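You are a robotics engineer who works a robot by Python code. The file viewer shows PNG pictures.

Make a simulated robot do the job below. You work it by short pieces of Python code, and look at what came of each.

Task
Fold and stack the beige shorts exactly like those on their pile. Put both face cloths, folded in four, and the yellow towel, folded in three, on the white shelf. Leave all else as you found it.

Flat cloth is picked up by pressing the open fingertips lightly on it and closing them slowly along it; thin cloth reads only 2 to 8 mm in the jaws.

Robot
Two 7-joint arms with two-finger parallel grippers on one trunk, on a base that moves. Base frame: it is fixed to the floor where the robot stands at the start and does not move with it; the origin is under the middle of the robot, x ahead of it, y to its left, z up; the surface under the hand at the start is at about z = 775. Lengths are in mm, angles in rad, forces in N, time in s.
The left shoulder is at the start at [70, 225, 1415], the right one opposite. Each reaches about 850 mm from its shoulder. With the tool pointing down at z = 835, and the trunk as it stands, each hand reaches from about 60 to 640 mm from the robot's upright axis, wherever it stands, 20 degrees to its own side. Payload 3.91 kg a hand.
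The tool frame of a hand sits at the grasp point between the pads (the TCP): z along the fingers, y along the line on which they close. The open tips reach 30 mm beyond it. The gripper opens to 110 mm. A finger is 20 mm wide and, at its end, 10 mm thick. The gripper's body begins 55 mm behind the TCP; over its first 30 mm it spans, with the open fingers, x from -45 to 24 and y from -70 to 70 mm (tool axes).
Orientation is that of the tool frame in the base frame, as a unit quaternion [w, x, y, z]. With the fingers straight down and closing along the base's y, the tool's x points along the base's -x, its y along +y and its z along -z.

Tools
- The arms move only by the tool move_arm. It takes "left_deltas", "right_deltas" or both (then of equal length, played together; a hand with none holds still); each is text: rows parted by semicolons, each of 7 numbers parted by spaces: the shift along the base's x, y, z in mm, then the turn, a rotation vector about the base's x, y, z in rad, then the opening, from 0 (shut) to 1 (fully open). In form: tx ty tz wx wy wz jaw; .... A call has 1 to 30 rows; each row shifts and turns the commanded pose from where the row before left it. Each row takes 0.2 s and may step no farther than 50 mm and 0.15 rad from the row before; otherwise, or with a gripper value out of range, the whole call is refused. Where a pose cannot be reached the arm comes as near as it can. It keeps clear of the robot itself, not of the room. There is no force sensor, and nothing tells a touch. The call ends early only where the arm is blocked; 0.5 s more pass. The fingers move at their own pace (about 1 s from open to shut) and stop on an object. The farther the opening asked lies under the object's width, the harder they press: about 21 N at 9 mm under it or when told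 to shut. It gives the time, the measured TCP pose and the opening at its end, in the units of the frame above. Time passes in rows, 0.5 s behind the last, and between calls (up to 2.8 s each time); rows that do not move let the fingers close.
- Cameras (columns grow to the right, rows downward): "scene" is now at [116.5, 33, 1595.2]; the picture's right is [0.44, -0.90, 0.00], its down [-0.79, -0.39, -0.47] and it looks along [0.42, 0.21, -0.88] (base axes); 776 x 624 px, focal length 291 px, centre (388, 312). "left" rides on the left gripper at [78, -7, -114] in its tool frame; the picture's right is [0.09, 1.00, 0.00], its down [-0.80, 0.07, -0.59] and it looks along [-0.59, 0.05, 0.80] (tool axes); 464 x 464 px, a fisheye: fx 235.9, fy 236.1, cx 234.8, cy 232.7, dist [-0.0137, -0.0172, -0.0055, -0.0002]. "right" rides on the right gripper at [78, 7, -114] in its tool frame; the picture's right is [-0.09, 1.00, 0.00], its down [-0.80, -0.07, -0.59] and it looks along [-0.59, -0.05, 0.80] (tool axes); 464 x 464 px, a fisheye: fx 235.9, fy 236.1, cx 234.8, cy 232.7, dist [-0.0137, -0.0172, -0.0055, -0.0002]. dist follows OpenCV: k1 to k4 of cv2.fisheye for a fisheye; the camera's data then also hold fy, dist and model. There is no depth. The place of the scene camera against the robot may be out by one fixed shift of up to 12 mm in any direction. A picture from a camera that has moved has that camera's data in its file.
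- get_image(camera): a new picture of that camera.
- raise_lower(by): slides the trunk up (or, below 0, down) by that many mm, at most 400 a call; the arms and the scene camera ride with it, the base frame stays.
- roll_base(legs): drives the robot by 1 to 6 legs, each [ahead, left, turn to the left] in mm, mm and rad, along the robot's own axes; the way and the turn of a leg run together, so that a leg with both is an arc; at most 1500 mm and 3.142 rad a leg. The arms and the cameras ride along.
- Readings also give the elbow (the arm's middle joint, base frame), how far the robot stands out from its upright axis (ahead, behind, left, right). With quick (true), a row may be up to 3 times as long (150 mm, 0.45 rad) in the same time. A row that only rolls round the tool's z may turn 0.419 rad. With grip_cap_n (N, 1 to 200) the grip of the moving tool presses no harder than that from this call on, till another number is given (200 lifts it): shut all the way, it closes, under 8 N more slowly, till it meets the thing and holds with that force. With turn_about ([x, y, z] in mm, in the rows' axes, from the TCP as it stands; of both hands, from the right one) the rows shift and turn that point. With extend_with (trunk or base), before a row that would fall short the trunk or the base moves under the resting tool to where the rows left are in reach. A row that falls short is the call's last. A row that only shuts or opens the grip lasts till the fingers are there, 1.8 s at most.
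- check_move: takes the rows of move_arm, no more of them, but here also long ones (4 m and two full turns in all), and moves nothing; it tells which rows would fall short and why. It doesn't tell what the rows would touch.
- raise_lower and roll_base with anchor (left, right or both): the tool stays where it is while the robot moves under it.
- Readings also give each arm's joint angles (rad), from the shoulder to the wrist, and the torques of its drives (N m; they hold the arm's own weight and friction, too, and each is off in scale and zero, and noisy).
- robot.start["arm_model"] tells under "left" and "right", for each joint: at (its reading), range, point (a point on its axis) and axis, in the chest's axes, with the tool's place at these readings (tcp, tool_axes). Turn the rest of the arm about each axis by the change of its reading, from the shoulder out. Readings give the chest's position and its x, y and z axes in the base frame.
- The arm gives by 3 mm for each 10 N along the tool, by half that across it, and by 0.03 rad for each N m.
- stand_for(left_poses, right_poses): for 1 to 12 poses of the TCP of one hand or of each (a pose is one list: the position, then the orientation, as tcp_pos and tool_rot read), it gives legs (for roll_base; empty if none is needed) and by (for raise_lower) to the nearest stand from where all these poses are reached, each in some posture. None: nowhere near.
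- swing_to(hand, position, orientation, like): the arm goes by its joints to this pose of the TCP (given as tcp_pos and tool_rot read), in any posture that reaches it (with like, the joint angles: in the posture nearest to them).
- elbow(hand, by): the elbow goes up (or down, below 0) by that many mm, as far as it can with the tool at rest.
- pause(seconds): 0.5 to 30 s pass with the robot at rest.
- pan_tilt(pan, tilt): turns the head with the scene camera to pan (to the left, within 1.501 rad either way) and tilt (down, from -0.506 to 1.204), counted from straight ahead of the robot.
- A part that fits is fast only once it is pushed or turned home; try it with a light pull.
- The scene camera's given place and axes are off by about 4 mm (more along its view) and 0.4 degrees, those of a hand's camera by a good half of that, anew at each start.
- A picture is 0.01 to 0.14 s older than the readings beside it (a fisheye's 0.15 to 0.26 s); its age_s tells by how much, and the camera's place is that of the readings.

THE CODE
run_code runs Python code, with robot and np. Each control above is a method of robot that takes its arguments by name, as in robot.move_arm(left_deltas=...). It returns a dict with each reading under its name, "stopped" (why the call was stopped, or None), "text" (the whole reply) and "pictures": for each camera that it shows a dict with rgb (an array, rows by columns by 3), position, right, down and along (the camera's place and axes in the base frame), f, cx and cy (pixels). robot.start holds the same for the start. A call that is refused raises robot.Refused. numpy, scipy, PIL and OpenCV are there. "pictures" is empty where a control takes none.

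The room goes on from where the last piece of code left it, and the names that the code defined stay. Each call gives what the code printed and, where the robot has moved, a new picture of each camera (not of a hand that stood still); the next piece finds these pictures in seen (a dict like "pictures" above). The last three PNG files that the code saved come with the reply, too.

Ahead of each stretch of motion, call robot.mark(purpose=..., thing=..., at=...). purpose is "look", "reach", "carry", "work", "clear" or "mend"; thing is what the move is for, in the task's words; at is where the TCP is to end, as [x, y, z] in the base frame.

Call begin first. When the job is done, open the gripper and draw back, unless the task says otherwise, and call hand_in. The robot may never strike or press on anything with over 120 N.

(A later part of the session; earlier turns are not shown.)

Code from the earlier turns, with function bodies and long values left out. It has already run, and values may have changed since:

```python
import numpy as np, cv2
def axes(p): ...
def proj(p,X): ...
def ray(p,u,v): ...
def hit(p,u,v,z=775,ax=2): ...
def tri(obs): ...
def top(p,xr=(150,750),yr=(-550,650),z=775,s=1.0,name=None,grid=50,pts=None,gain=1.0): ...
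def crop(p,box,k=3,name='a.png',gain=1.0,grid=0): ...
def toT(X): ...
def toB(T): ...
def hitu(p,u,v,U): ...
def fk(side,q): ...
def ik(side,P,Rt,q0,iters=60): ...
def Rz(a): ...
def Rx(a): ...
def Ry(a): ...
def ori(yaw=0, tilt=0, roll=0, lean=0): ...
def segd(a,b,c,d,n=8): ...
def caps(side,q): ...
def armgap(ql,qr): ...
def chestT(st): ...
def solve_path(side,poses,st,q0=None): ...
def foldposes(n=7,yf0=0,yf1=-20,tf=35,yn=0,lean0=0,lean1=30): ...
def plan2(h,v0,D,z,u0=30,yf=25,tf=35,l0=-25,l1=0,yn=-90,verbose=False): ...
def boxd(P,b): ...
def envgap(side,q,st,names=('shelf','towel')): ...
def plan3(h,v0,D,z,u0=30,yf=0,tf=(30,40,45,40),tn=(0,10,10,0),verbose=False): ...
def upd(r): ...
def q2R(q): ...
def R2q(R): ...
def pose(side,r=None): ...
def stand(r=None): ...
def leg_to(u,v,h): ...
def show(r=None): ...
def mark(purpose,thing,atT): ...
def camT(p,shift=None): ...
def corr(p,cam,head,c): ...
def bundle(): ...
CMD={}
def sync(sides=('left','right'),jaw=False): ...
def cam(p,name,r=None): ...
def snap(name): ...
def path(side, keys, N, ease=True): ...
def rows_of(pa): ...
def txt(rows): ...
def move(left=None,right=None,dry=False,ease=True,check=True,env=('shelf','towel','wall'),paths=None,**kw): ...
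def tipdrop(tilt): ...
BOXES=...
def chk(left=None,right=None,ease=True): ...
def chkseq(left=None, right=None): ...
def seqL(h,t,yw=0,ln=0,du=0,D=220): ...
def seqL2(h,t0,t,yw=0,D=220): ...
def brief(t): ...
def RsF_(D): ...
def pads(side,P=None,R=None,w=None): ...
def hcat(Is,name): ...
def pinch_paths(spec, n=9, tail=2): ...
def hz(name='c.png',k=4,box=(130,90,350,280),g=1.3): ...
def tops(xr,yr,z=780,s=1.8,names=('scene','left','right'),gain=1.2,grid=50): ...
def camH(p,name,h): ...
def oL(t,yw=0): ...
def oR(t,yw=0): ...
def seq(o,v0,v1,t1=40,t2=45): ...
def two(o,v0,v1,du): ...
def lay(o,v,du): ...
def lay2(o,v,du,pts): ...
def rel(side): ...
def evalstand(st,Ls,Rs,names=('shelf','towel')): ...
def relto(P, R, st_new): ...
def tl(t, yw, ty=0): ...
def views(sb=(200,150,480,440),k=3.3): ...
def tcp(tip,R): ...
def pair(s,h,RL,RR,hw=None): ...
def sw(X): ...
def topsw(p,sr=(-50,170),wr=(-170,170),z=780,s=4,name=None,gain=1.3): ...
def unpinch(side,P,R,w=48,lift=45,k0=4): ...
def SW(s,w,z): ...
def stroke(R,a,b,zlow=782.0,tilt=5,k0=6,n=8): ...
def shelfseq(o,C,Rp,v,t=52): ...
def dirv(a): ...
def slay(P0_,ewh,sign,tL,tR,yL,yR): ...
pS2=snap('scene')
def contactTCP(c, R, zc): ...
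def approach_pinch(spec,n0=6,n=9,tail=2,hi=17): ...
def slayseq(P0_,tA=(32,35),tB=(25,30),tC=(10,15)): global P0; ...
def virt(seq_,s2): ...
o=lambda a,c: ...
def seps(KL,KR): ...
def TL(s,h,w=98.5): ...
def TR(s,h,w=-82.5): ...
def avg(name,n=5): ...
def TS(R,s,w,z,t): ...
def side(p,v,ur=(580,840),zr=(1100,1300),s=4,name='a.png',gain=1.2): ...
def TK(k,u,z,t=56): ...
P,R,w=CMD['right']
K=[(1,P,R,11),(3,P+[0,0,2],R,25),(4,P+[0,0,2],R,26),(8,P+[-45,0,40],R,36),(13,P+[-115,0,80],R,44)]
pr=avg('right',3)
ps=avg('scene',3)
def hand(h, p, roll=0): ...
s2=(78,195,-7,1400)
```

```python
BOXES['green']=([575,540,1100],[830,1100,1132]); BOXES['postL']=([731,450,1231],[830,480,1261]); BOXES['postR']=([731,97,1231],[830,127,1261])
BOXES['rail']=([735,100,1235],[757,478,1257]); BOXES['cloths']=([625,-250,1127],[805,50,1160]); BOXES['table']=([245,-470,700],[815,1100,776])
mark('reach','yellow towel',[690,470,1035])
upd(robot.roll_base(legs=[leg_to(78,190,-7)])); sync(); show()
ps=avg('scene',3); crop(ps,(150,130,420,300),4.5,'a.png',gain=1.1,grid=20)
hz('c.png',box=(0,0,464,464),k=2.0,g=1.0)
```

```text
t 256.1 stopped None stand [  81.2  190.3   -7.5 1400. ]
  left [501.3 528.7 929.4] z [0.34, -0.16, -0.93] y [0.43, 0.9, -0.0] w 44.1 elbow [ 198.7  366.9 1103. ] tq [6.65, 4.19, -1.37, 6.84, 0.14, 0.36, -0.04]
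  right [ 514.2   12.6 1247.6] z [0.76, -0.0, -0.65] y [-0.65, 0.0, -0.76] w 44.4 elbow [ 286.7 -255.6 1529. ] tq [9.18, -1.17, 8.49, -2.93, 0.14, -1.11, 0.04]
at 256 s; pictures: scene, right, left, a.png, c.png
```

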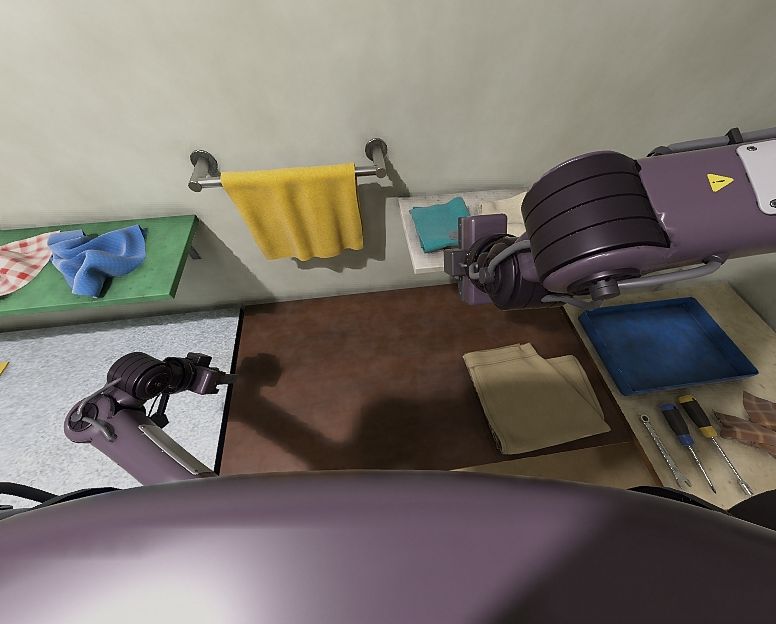

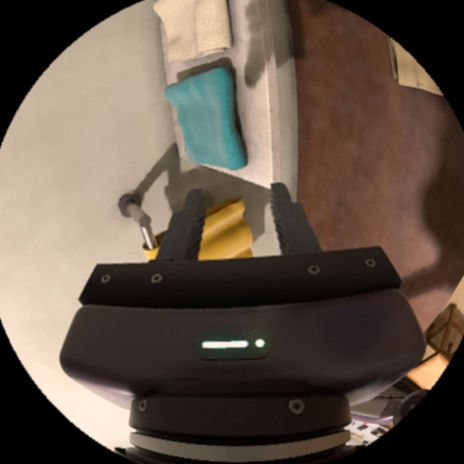

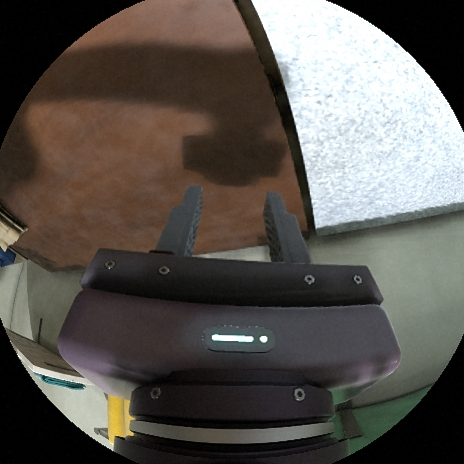

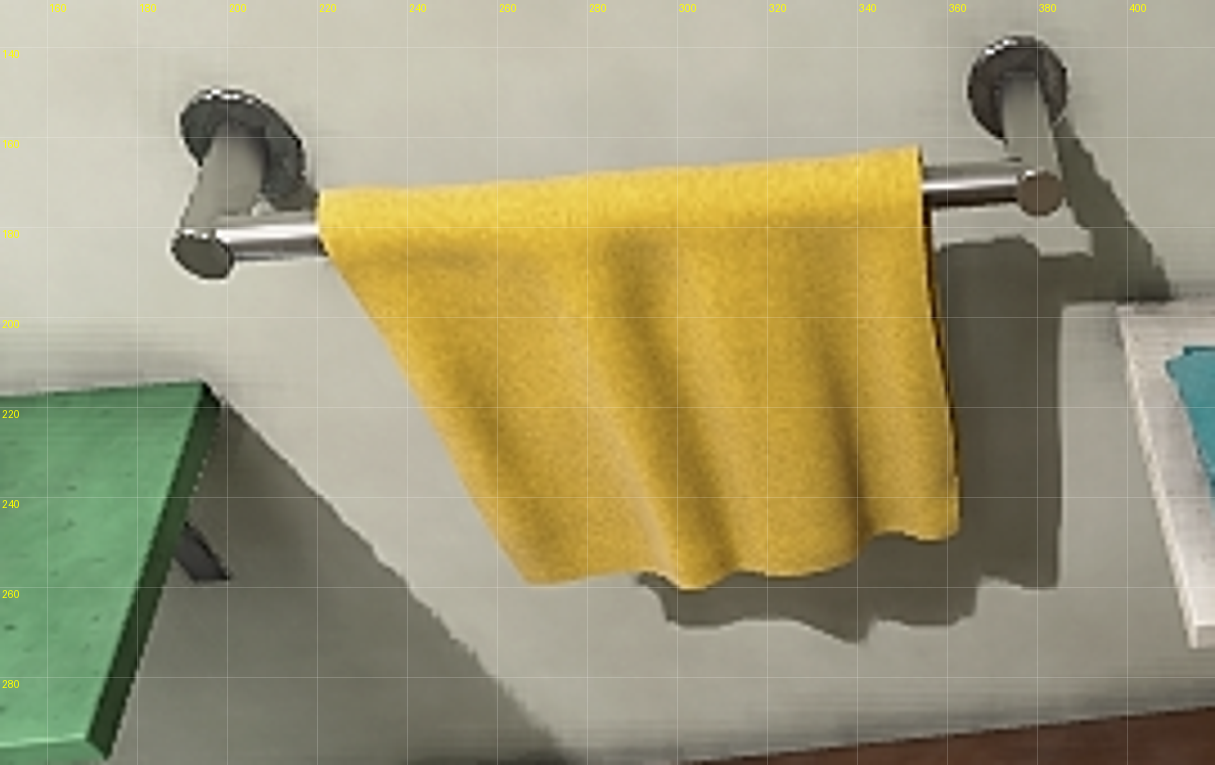

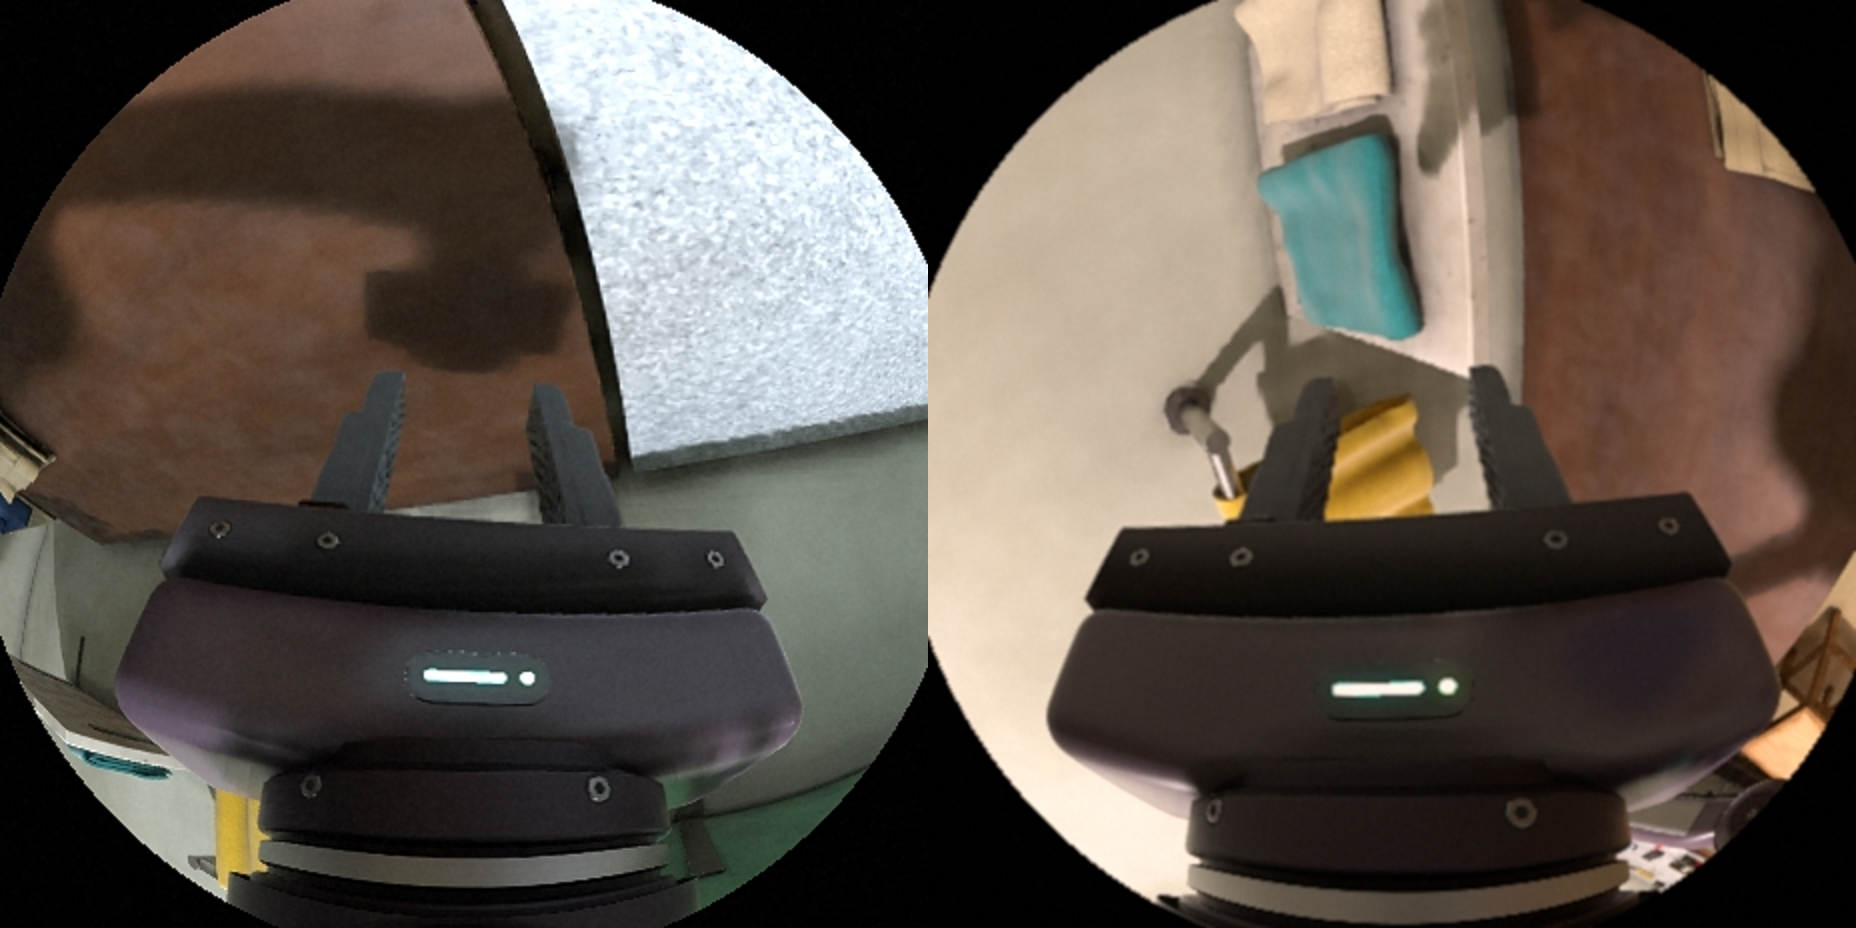

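```python
ENV=('shelf','green','postL','postR','rail','wall','table','cloths')
st=stand()
RLg=hand(-58,12); RRg=hand(58,12)
Ls=[(np.array([560,510,960.]),hand(-45,-30)),(np.array([690,460,1035.]),RLg),(np.array([725,395,1060.]),RLg)]
Rs=[(np.array([500,40,1080.]),ori(65,55)),(np.array([640,110,1030.]),RRg),(np.array([725,165,1060.]),RRg)]
for z in (1400,1340,1280,1220):
    s2=st[:3]+(z,)
    print(z,brief(chkseq(virt(Ls,s2),virt(Rs,s2))),evalstand(s2,Ls,Rs,names=ENV))
```

```text
1400 ok [(0, 0, 241, 46), (15, 0, 294, 0), (0, 0, 167, -6)]
1340 ok [(1, 52, 168, 56), (45, 275, 252, -4), (17, 314, 217, -1)]
1280 ok [(33, 62, 151, 61), (68, 252, 187, 9), (31, 281, 147, 10)]
1220 ok [(64, 77, 177, 57), (81, 229, 146, 22), (41, 261, 119, 1)]
at 256 s; pictures: scene
```

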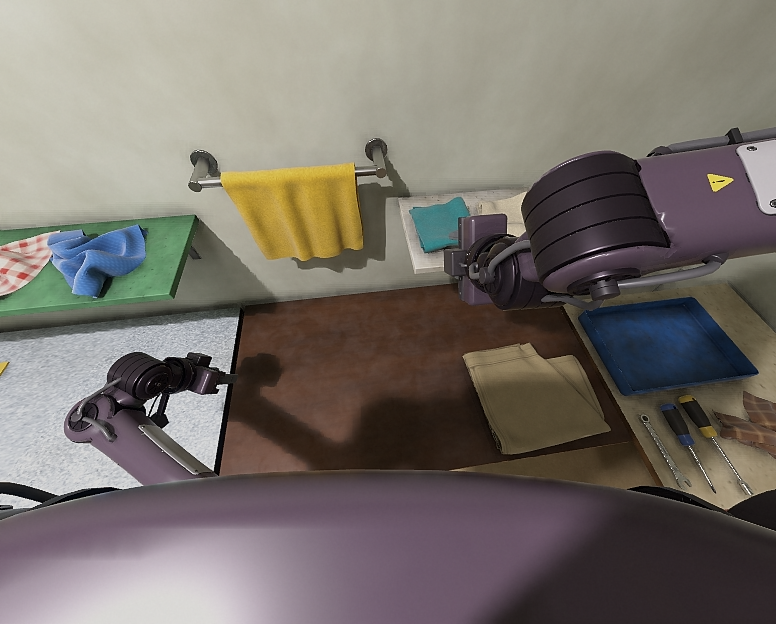

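```python
RLg=hand(-55,14); RRg=hand(55,14)
KL=[(20,np.array([672,452,1022.]),RLg,36)]
KR=[(9,np.array([500,60,1080.]),ori(65,62),36),(20,np.array([660,118,1010.]),RRg,36)]
move(KL,KR,dry=True,env=ENV)
```

```text
left max step 15.6 0.113 rows 20
right max step 26.5 0.193 rows 20
left ik err 0.4 env {'shelf': 366, 'green': 42, 'postL': 195, 'postR': 358, 'rail': 199, 'wall': 123, 'table': 118, 'cloths': 384} q end [0.25, 0.73, -0.46, 0.89, -0.38, 1.22, 0.49]
right ik err 0.4 env {'shelf': 31, 'green': 400, 'postL': 373, 'postR': 204, 'rail': 208, 'wall': 135, 'table': 106, 'cloths': 68} q end [0.51, 0.27, -0.88, 0.85, -0.23, 0.93, 0.43]
arm gap 273
left hand would fall short: row 3, 4, 5, 6, 7, 8, 9, 10, 11, 12, 13, 14, 15, 16, 17, 18, 19, 20 (row 3: the arm would meet the robot's body; short by 10.0 mm and 0.07 rad; another posture of the arm reaches the last pose; with extend_with the robot looks for a place from which the rows are in reach)
at 256 s; pictures: scene
```

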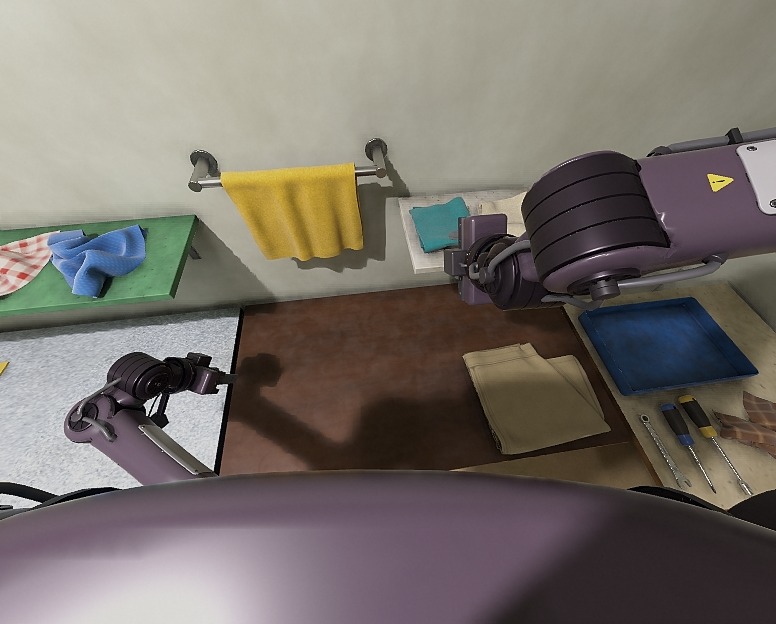

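```python
for mid in [(np.array([600,490,950.]),ori(-25,45)),(np.array([580,470,990.]),ori(-30,40)),(np.array([600,500,940.]),ori(-15,55)),(np.array([560,480,1000.]),ori(-25,30)),(np.array([620,480,960.]),ori(-40,50))]:
    KL=[(9,mid[0],mid[1],36),(22,np.array([672,452,1022.]),RLg,36)]
    print(mid[0],brief(chk(KL,None)))
```

```text
[600. 490. 950.] ok
[580. 470. 990.] l[3,4,5,6,7,8,9,10,11,12,13,14,15,16,17,18,19,20] the robot's body 12.0,0.017
[600. 500. 940.] ok
[ 560.  480. 1000.] l[2,3,4,5,6,7,8,9,10,11,12,13,14,15,16,17,18,19,20,21,22] the robot's body 5.0,0.0
[620. 480. 960.] ok
at 256 s; pictures: scene
```

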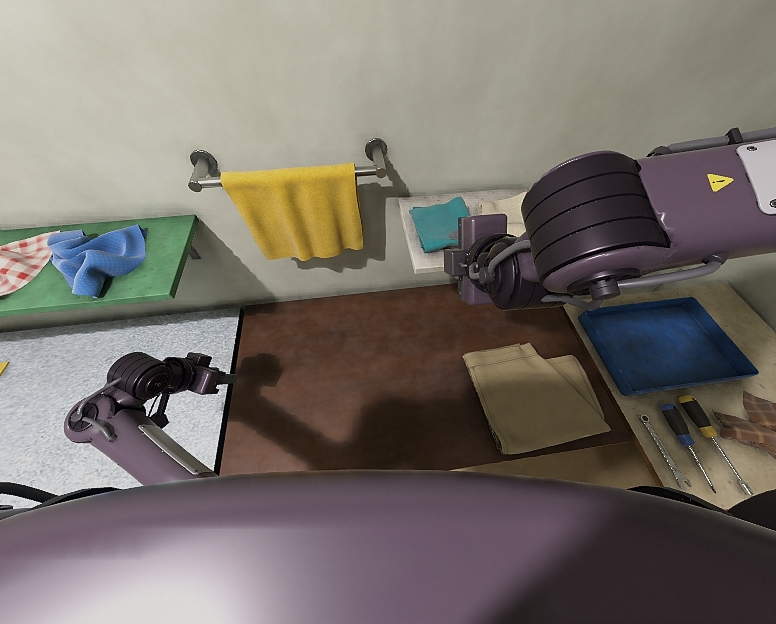

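```python
KL=[(8,np.array([615,482,958.]),ori(-38,50),36),(19,np.array([672,452,1022.]),RLg,36)]
move(KL,None,dry=True,env=ENV)
mark('reach','yellow towel',[725,395,1060])
r=move(KL,None,env=ENV)
pl=avg('left',3); crop(pl,(100,80,380,300),4,'a.png',gain=1.2,grid=20)
```

```text
left max step 21.6 0.12 rows 19
left ik err 0.4 env {'shelf': 366, 'green': 20, 'postL': 195, 'postR': 358, 'rail': 199, 'wall': 123, 'table': 118, 'cloths': 384} q end [0.25, 0.74, -0.48, 0.9, -0.32, 1.22, 0.54]
arm gap 333
every row is in reach
  left at [ 672.3  452.1 1021.5] err [ 0.3  0.1 -0.5] rot err 0.006 w 36.0 elbow [ 334.7  555.1 1195. ] tq [12.42, 7.71, 3.77, 3.91, -0.5, 0.86, -0.05]
at 260 s; pictures: scene, left, a.png
```

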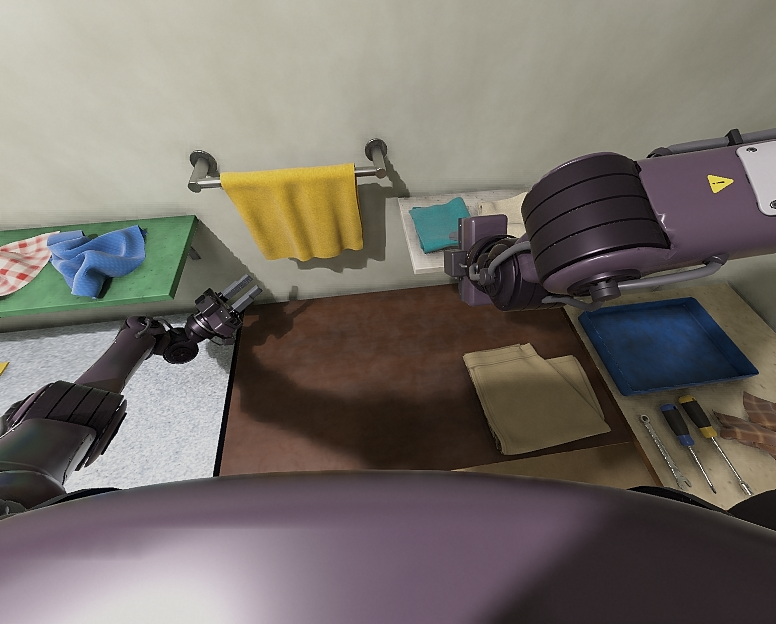

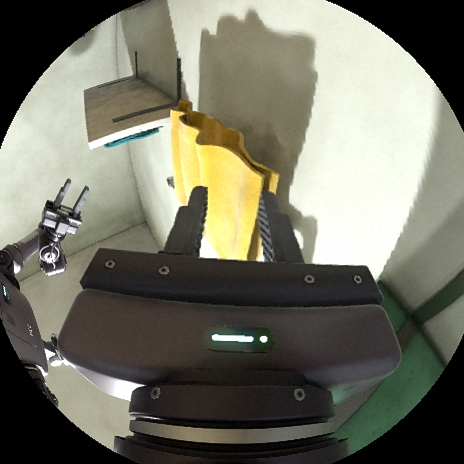

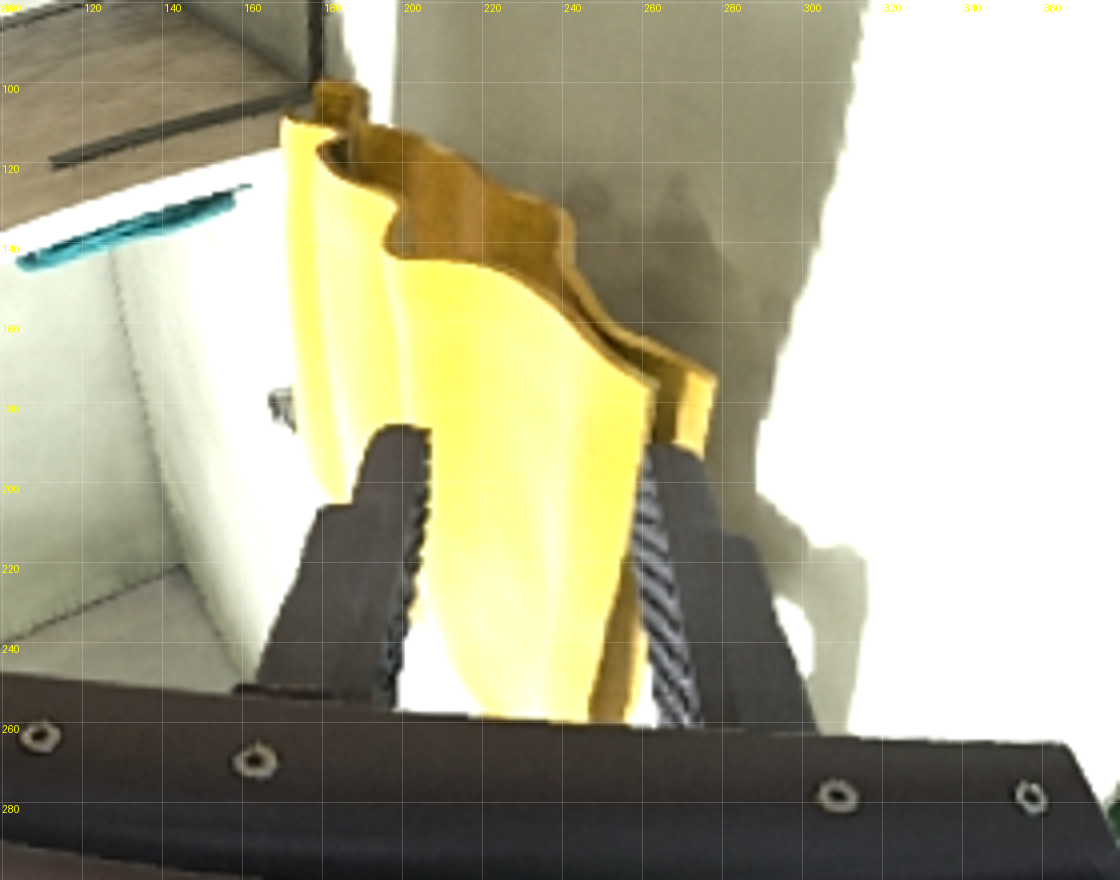

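```python
ps=avg('scene',3)
FL=tri([(ps,266.5,258.5),(pl,263,175.5)]); print('front left',FL)
print('front right',tri([(ps,362.5,247),(pl,170,109)]), tri([(ps,362.5,247),(pl,178,100)]), tri([(ps,356,249.5),(pl,170,109)]))
print('wave',tri([(ps,303,260.5),(pl,197,142)]))
crop(pl,(160,90,290,200),9,'b.png',gain=1.0,grid=10)
top(pl,xr=(680,820),yr=(120,440),z=FL[0][2],s=4,name='a.png',grid=20)
top(ps,xr=(680,820),yr=(120,440),z=FL[0][2],s=4,name='d.png',grid=20)
```

```text
front left (array([ 744. ,  398.7, 1044.3]), [0.1, 0.1])
front right (array([ 743.9,  160.5, 1055.1]), [1.3, 1.3]) (array([ 758.5,  160.4, 1041.3]), [1.7, 1.7]) (array([ 739.6,  176.5, 1050.5]), [0.5, 0.5])
wave (array([ 722.2,  307.9, 1047.6]), [0.3, 0.3])
at 260 s; pictures: b.png, a.png, d.png
```

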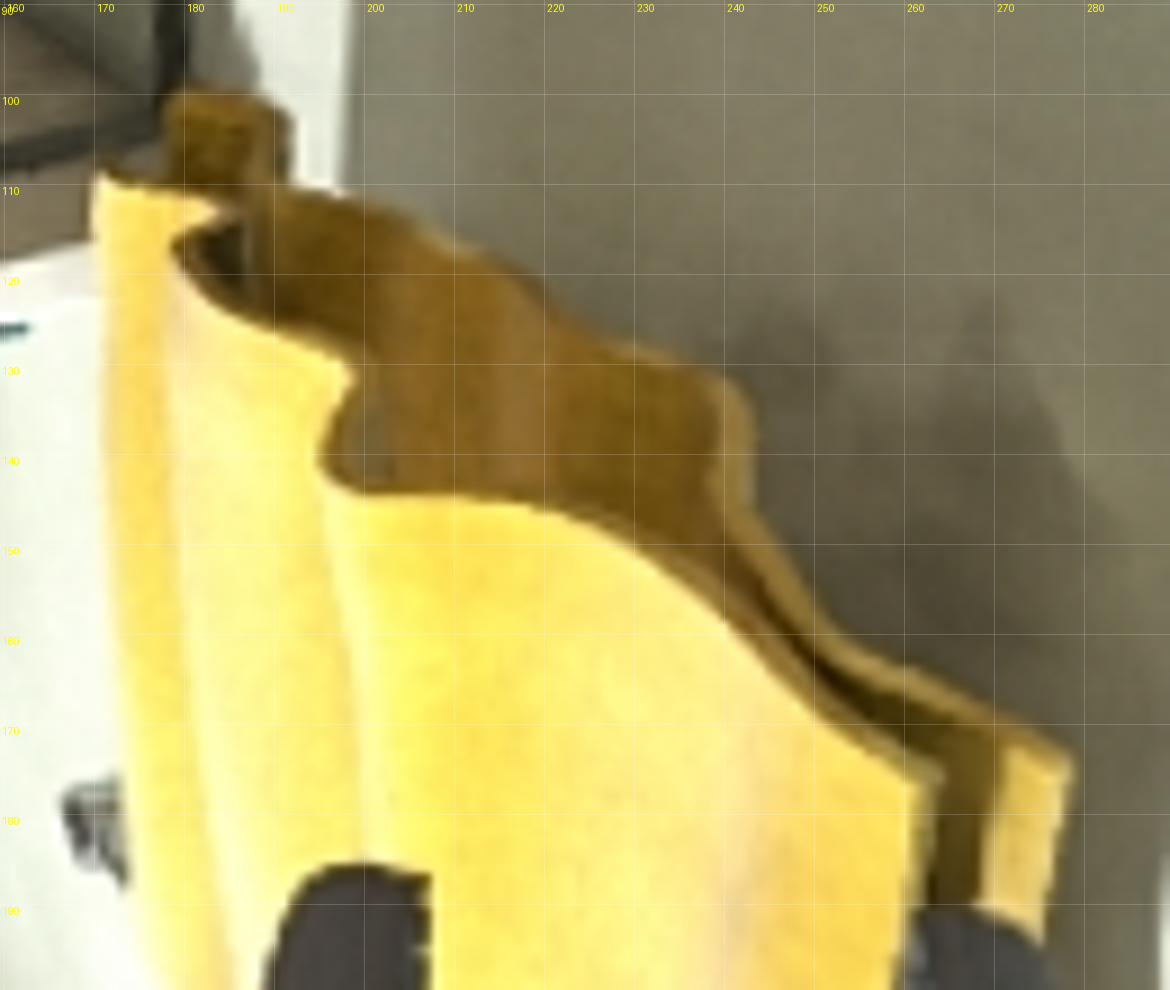

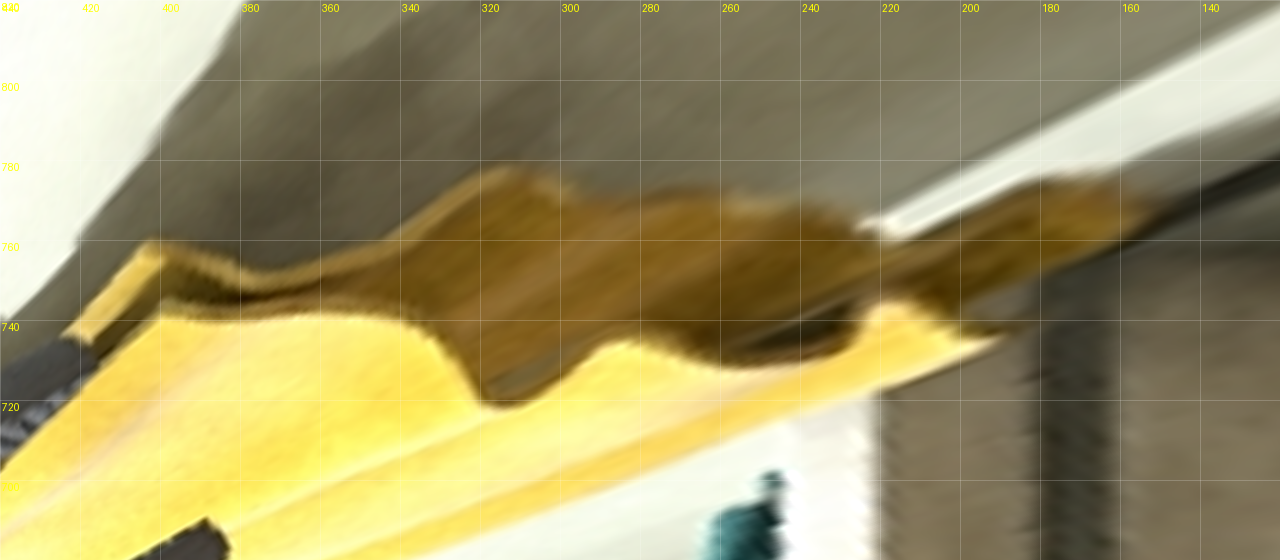

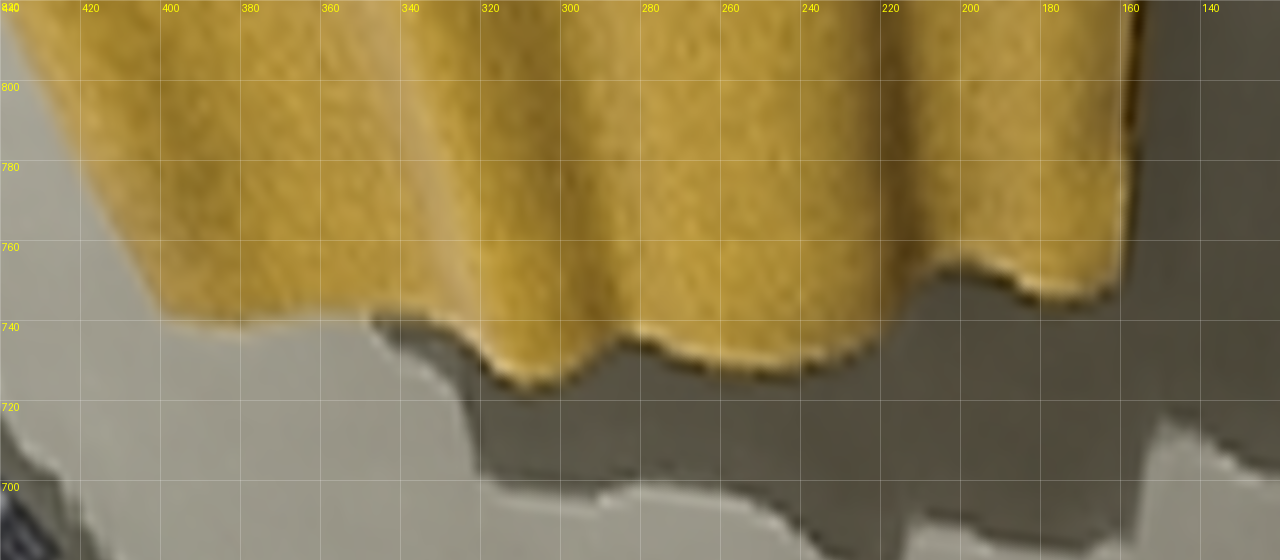

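```python
print('green front corner',hit(ps,172,294,1128),hit(ps,196,214.5,1128))
RLg=hand(-58,14); wL=30
def fromInner(pt,R,w,sgn): return np.array(pt,float)-sgn*(w/2)*R[:,1]-30*R[:,2]
e0=np.array([750.5,403,1066.]); m=dirv(-74)
RRg=hand(55,14)
KL=[(7,fromInner(e0-22*m-[0,0,4],RLg,wL,1),RLg,wL),(10,fromInner(e0,RLg,wL,1),RLg,wL),(14,fromInner(e0+29*m+[0,0,3],RLg,wL,1),RLg,wL),(15,fromInner(e0+29*m+[0,0,3],RLg,wL,1),RLg,wL),(19,fromInner(e0+29*m+[0,0,3],RLg,wL,1),RLg,0),(23,fromInner(e0+29*m+[0,0,3],RLg,wL,1),RLg,0)]
KR=[(11,np.array([505,60,1070.]),ori(65,66),36),(23,np.array([672,112,1020.]),RRg,32)]
move(KL,KR,dry=True,env=ENV)
```

```text
green front corner [ 589.1  532.9 1128. ] [ 823.1  539.  1128. ]
left max step 11.0 0.011 rows 23
right max step 23.2 0.165 rows 23
left ik err 0.3 env {'shelf': 300, 'green': 1, 'postL': 152, 'postR': 283, 'rail': 153, 'wall': 60, 'table': 118, 'cloths': 316} q end [0.45, 0.68, -0.6, 0.87, -0.32, 1.13, 0.6]
right ik err 0.5 env {'shelf': 29, 'green': 404, 'postL': 370, 'postR': 197, 'rail': 201, 'wall': 123, 'table': 116, 'cloths': 65} q end [0.53, 0.28, -0.87, 0.84, -0.25, 0.93, 0.45]
arm gap 227
every row is in reach
at 260 s; pictures: scene
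```

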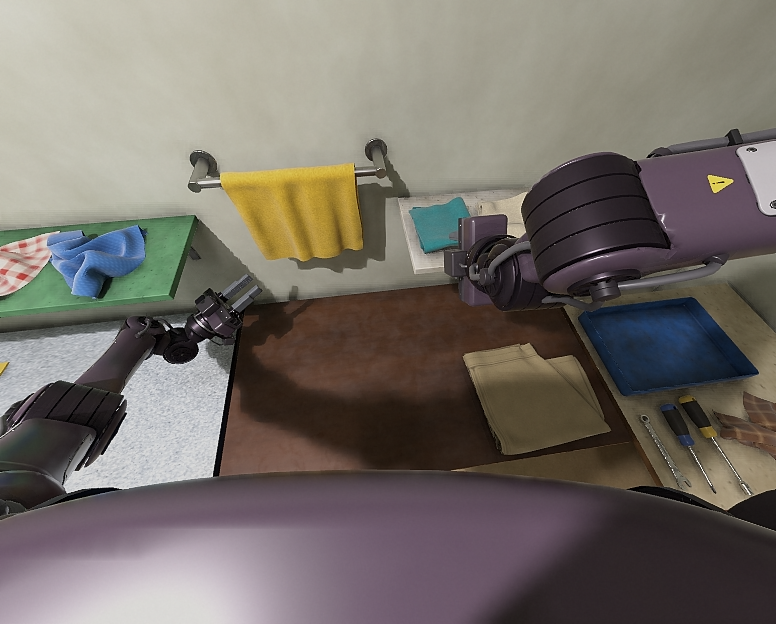

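```python
BOXES['green']=([586,532,1100],[830,1100,1132])
for h,p in((-56,22),(-56,27),(-50,24)):
    RLg=hand(h,p); RRg=hand(55,22)
    e0=np.array([750.5,403,1067.]); e1=e0+28*m+[0,0,6]
    KL=[(7,fromInner(e0-22*m-[0,0,8],RLg,wL,1),RLg,wL),(10,fromInner(e0,RLg,wL,1),RLg,wL),(14,fromInner(e1,RLg,wL,1),RLg,wL),(15,fromInner(e1,RLg,wL,1),RLg,wL),(19,fromInner(e1,RLg,wL,1),RLg,0),(26,fromInner(e1,RLg,wL,1),RLg,0)]
    KR=[(13,np.array([505,60,1065.]),ori(65,68),36),(26,np.array([675,115,1025.]),RRg,32)]
    print(h,p); move(KL,KR,dry=True,env=('green','shelf','wall','table'))
```

```text
-56 22
left max step 10.2 0.03 rows 26
right max step 20.6 0.141 rows 26
left ik err 0.5 env {'green': 25, 'shelf': 299, 'wall': 61, 'table': 118} q end [0.45, 0.59, -0.58, 0.77, -0.19, 1.25, 0.65]
right ik err 0.5 env {'green': 392, 'shelf': 33, 'wall': 118, 'table': 109} q end [0.57, 0.18, -0.88, 0.66, -0.17, 1.13, 0.47]
arm gap 224
every row is in reach
-56 27
left max step 10.1 0.048 rows 26
right max step 20.6 0.141 rows 26
left ik err 0.5 env {'green': 32, 'shelf': 299, 'wall': 59, 'table': 117} q end [0.5, 0.52, -0.6, 0.64, -0.09, 1.38, 0.71]
right ik err 0.5 env {'green': 392, 'shelf': 33, 'wall': 118, 'table': 109} q end [0.57, 0.18, -0.88, 0.66, -0.17, 1.13, 0.47]
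arm gap 224
every row is in reach
-50 24
left max step 10.1 0.042 rows 26
right max step 20.6 0.141 rows 26
left ik err 0.3 env {'green': 40, 'shelf': 297, 'wall': 66, 'table': 118} q end [0.36, 0.55, -0.44, 0.85, -0.21, 1.17, 0.56]
right ik err 0.5 env {'green': 392, 'shelf': 33, 'wall': 118, 'table': 109} q end [0.57, 0.18, -0.88, 0.66, -0.17, 1.13, 0.47]
arm gap 222
every row is in reach
at 260 s; pictures: scene
```

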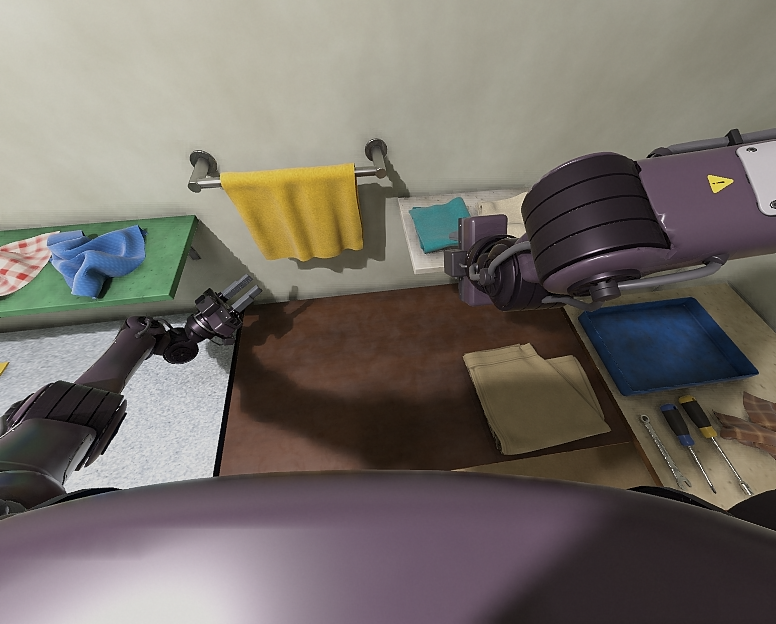

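```python
RLg=hand(-54,24)
KL=[(9,fromInner(e0-22*m-[0,0,8],RLg,wL,1),RLg,wL),(12,fromInner(e0,RLg,wL,1),RLg,wL),(16,fromInner(e1,RLg,wL,1),RLg,wL),(17,fromInner(e1,RLg,wL,1),RLg,wL),(21,fromInner(e1,RLg,wL,1),RLg,0),(26,fromInner(e1,RLg,wL,1),RLg,0)]
mark('reach','yellow towel',KL[-1][1])
r=move(KL,KR,env=('green','shelf','wall','table'))
hz('c.png',box=(110,70,360,280),k=3.6,g=1.1)
crop(snap('scene'),(200,150,460,340),4,'a.png',gain=1.1)
```

```text
left at [ 729.3  387.4 1060.7] err [-0.7 -2.  -0.1] rot err 0.003 w 6.3 elbow [ 368.7  511.6 1197. ] tq [16.05, 5.24, 3.04, 5.06, -0.19, 0.87, -0.03]
  right at [ 674.6  113.2 1024.9] err [-0.4 -1.8 -0.1] rot err 0.004 w 32.2 elbow [ 300.2  -68.6 1163. ] tq [12.49, -1.96, 4.55, 4.79, 1.19, 0.45, 0.03]
at 267 s; pictures: scene, right, left, c.png, a.png
```

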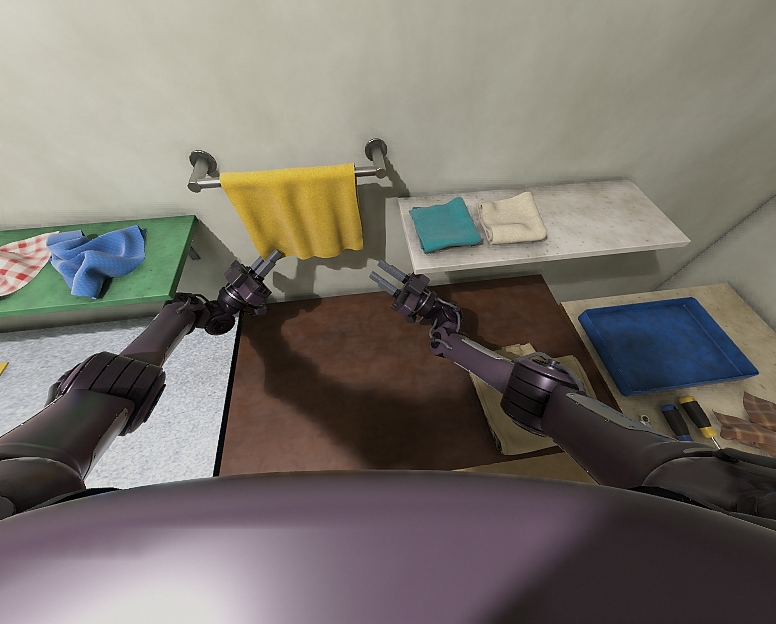

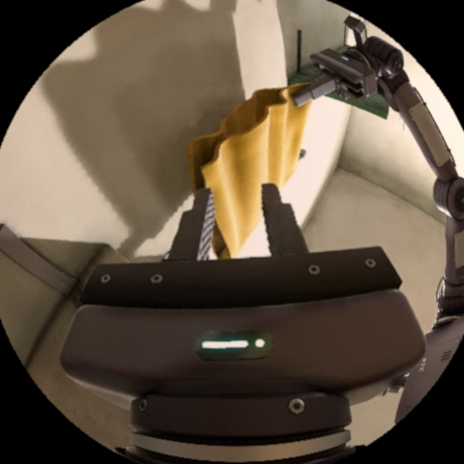

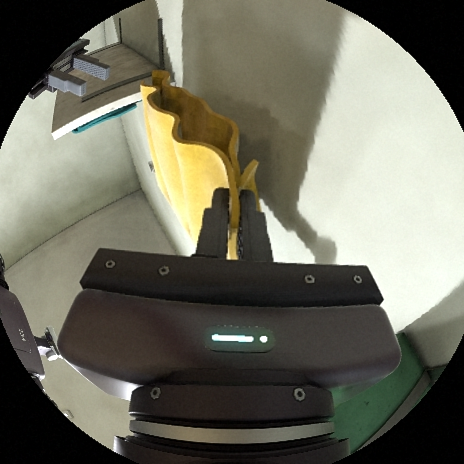

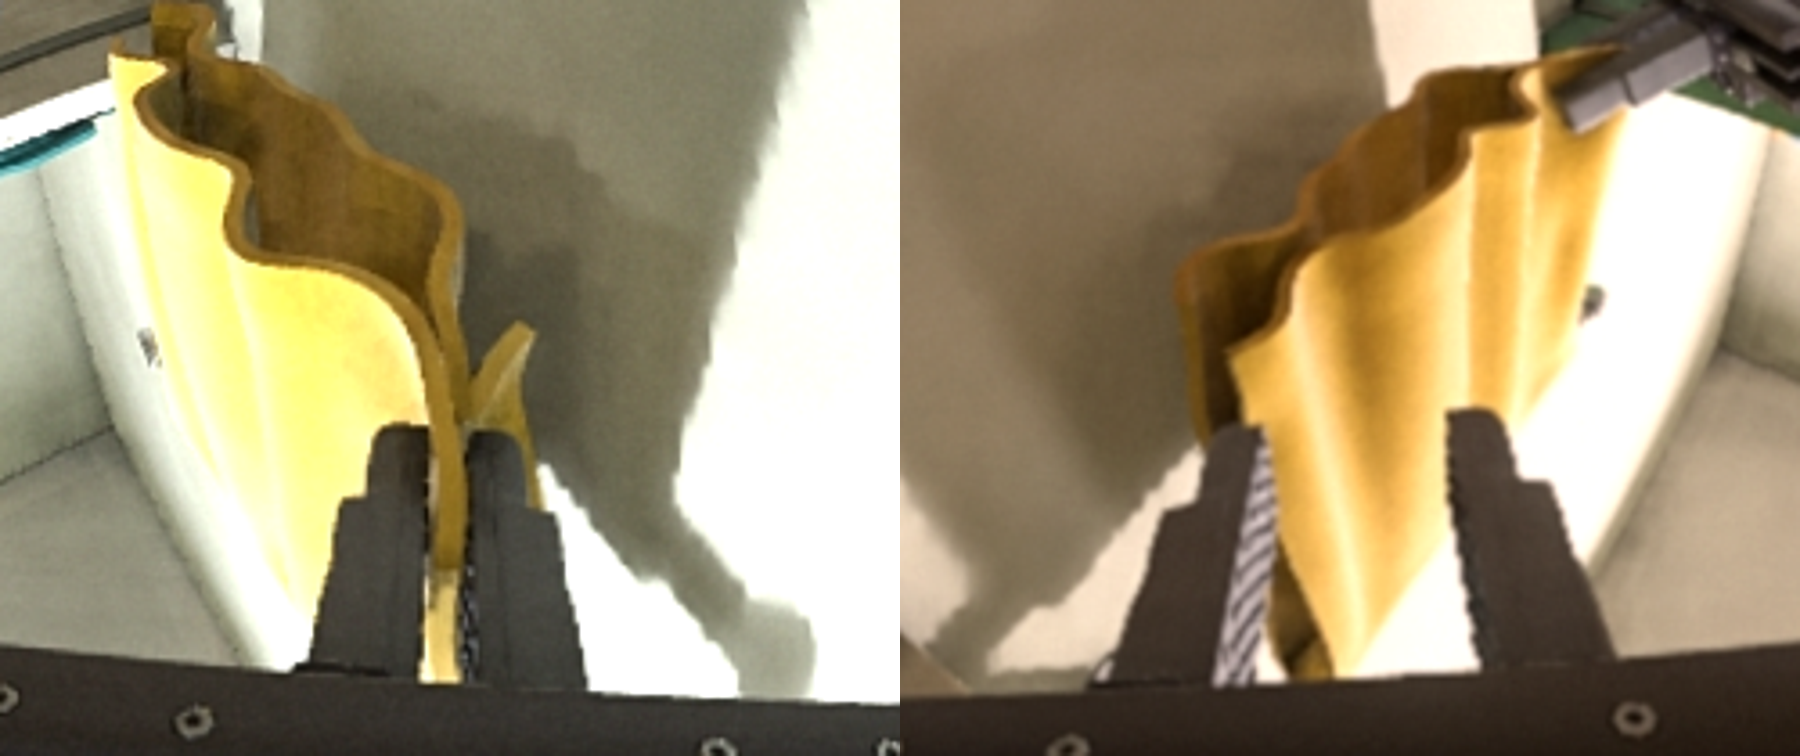

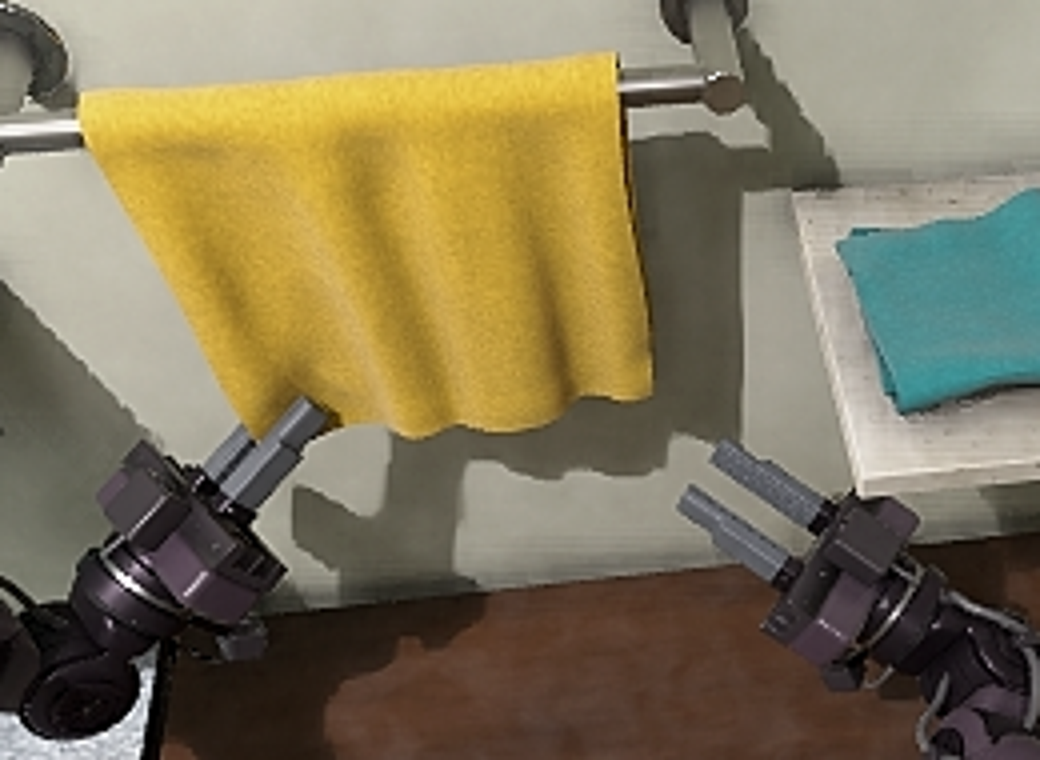

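```python
ps,pl,pr=avg('scene',3),avg('left',3),avg('right',3)
FR=tri([(ps,363,248.7),(pr,201.1,167.8),(pl,140.6,84.5)]); print(FR, tri([(ps,363,248.7),(pr,201.1,167.8)]))
print('back',tri([(pr,187.8,144.4),(pl,153,72)]), hit(pr,187.8,144.4,1043))
top(pr,xr=(690,810),yr=(120,300),z=FR[0][2],s=6,name='a.png',grid=20,gain=1.2)
crop(pr,(170,110,260,215),9,'b.png',gain=1.3,grid=10)
crop(pl,(205,140,275,230),10,'d.png',gain=1.2)
```

```text
(array([ 743.1,  161. , 1053.9]), [4.4, 2.2, 4.8]) (array([ 742.1,  158.9, 1049.4]), [0.2, 0.2])
back (array([ 762.2,  170.3, 1040.5]), [3.5, 3.5]) [ 770.2  174.7 1043. ]
at 267 s; pictures: a.png, b.png, d.png
```

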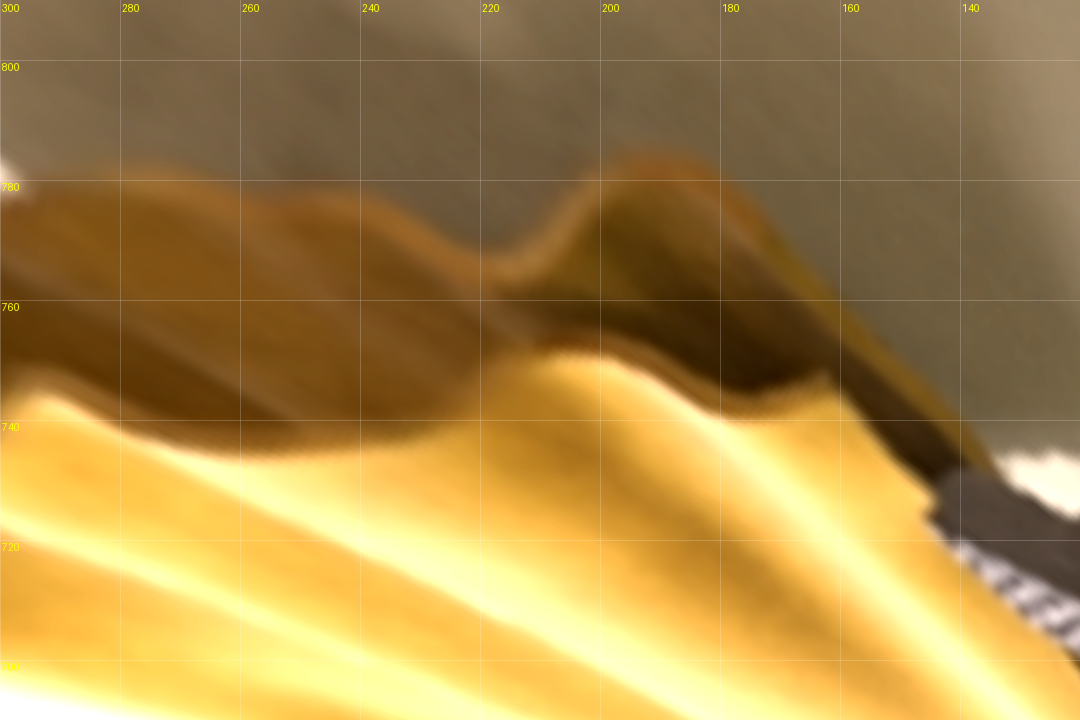

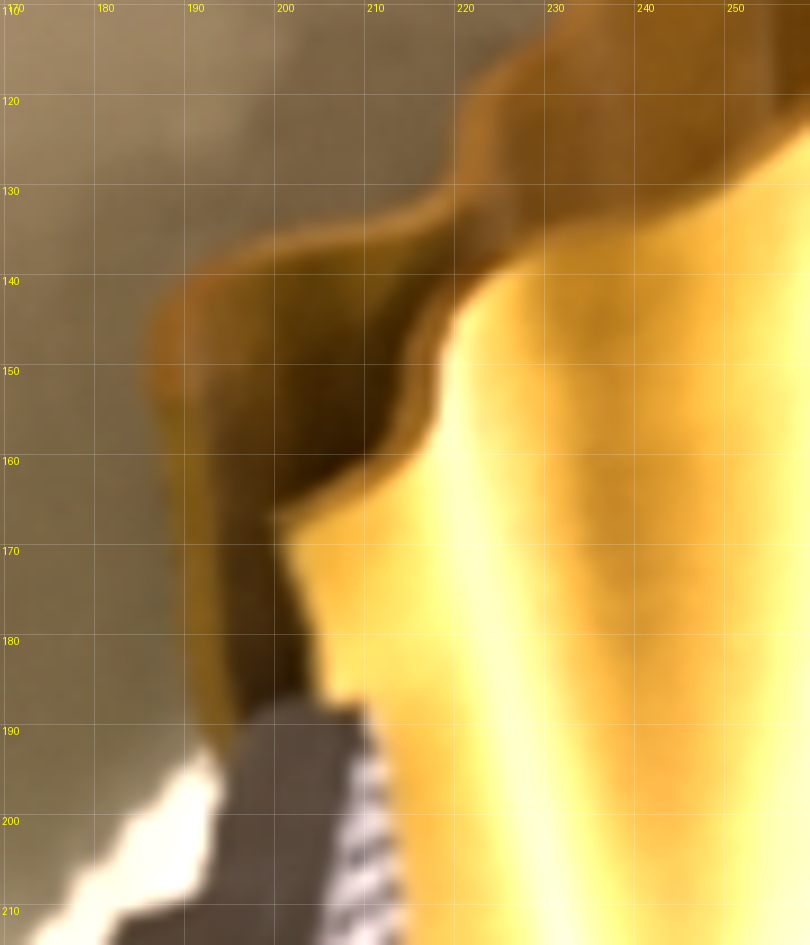

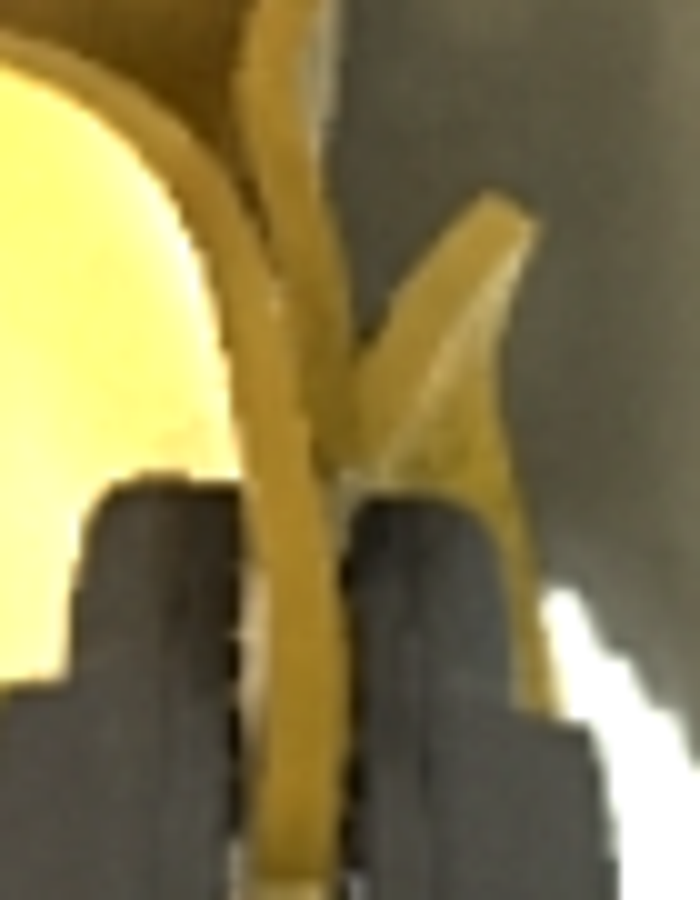

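```python
RRg=hand(55,24); wR=30; mR=dirv(78)
r0=np.array([749.5,156,1073.]); r1=r0+30*mR+[0,0,5]
out=np.array([-50,0,6.])
PR1=fromInner(r1,RRg,wR,-1); PR2=fromInner(r1+out+[0,3,0],RRg,18,-1)
KR=[(6,fromInner(r0-22*mR-[0,0,8],RRg,wR,-1),RRg,wR),(9,fromInner(r0,RRg,wR,-1),RRg,wR),(13,PR1,RRg,wR),(20,PR2,RRg,18),(23,PR2,RRg,0),(26,PR2,RRg,0)]
P,R,w=CMD['left']
PL2=P+out+[0,-3,0]
KL=[(9,P,R,0),(12,P-2*R[:,1],R,18),(13,P-3*R[:,1],R,18),(20,PL2,R,18),(23,PL2,R,0),(26,PL2,R,0)]
move(KL,KR,dry=True,env=ENV)
```

```text
left max step 9.9 0.0 rows 26
right max step 11.6 0.008 rows 26
left ik err 0.4 env {'shelf': 295, 'green': 28, 'postL': 163, 'postR': 277, 'rail': 149, 'wall': 64, 'table': 142, 'cloths': 311} q end [0.18, 0.62, -0.36, 1.08, -0.26, 1.15, 0.55]
right ik err 0.4 env {'shelf': 30, 'green': 331, 'postL': 290, 'postR': 150, 'rail': 143, 'wall': 65, 'table': 109, 'cloths': 58} q end [0.55, 0.15, -0.89, 0.84, -0.08, 0.98, 0.52]
arm gap 156
every row is in reach
at 267 s; pictures: scene
```

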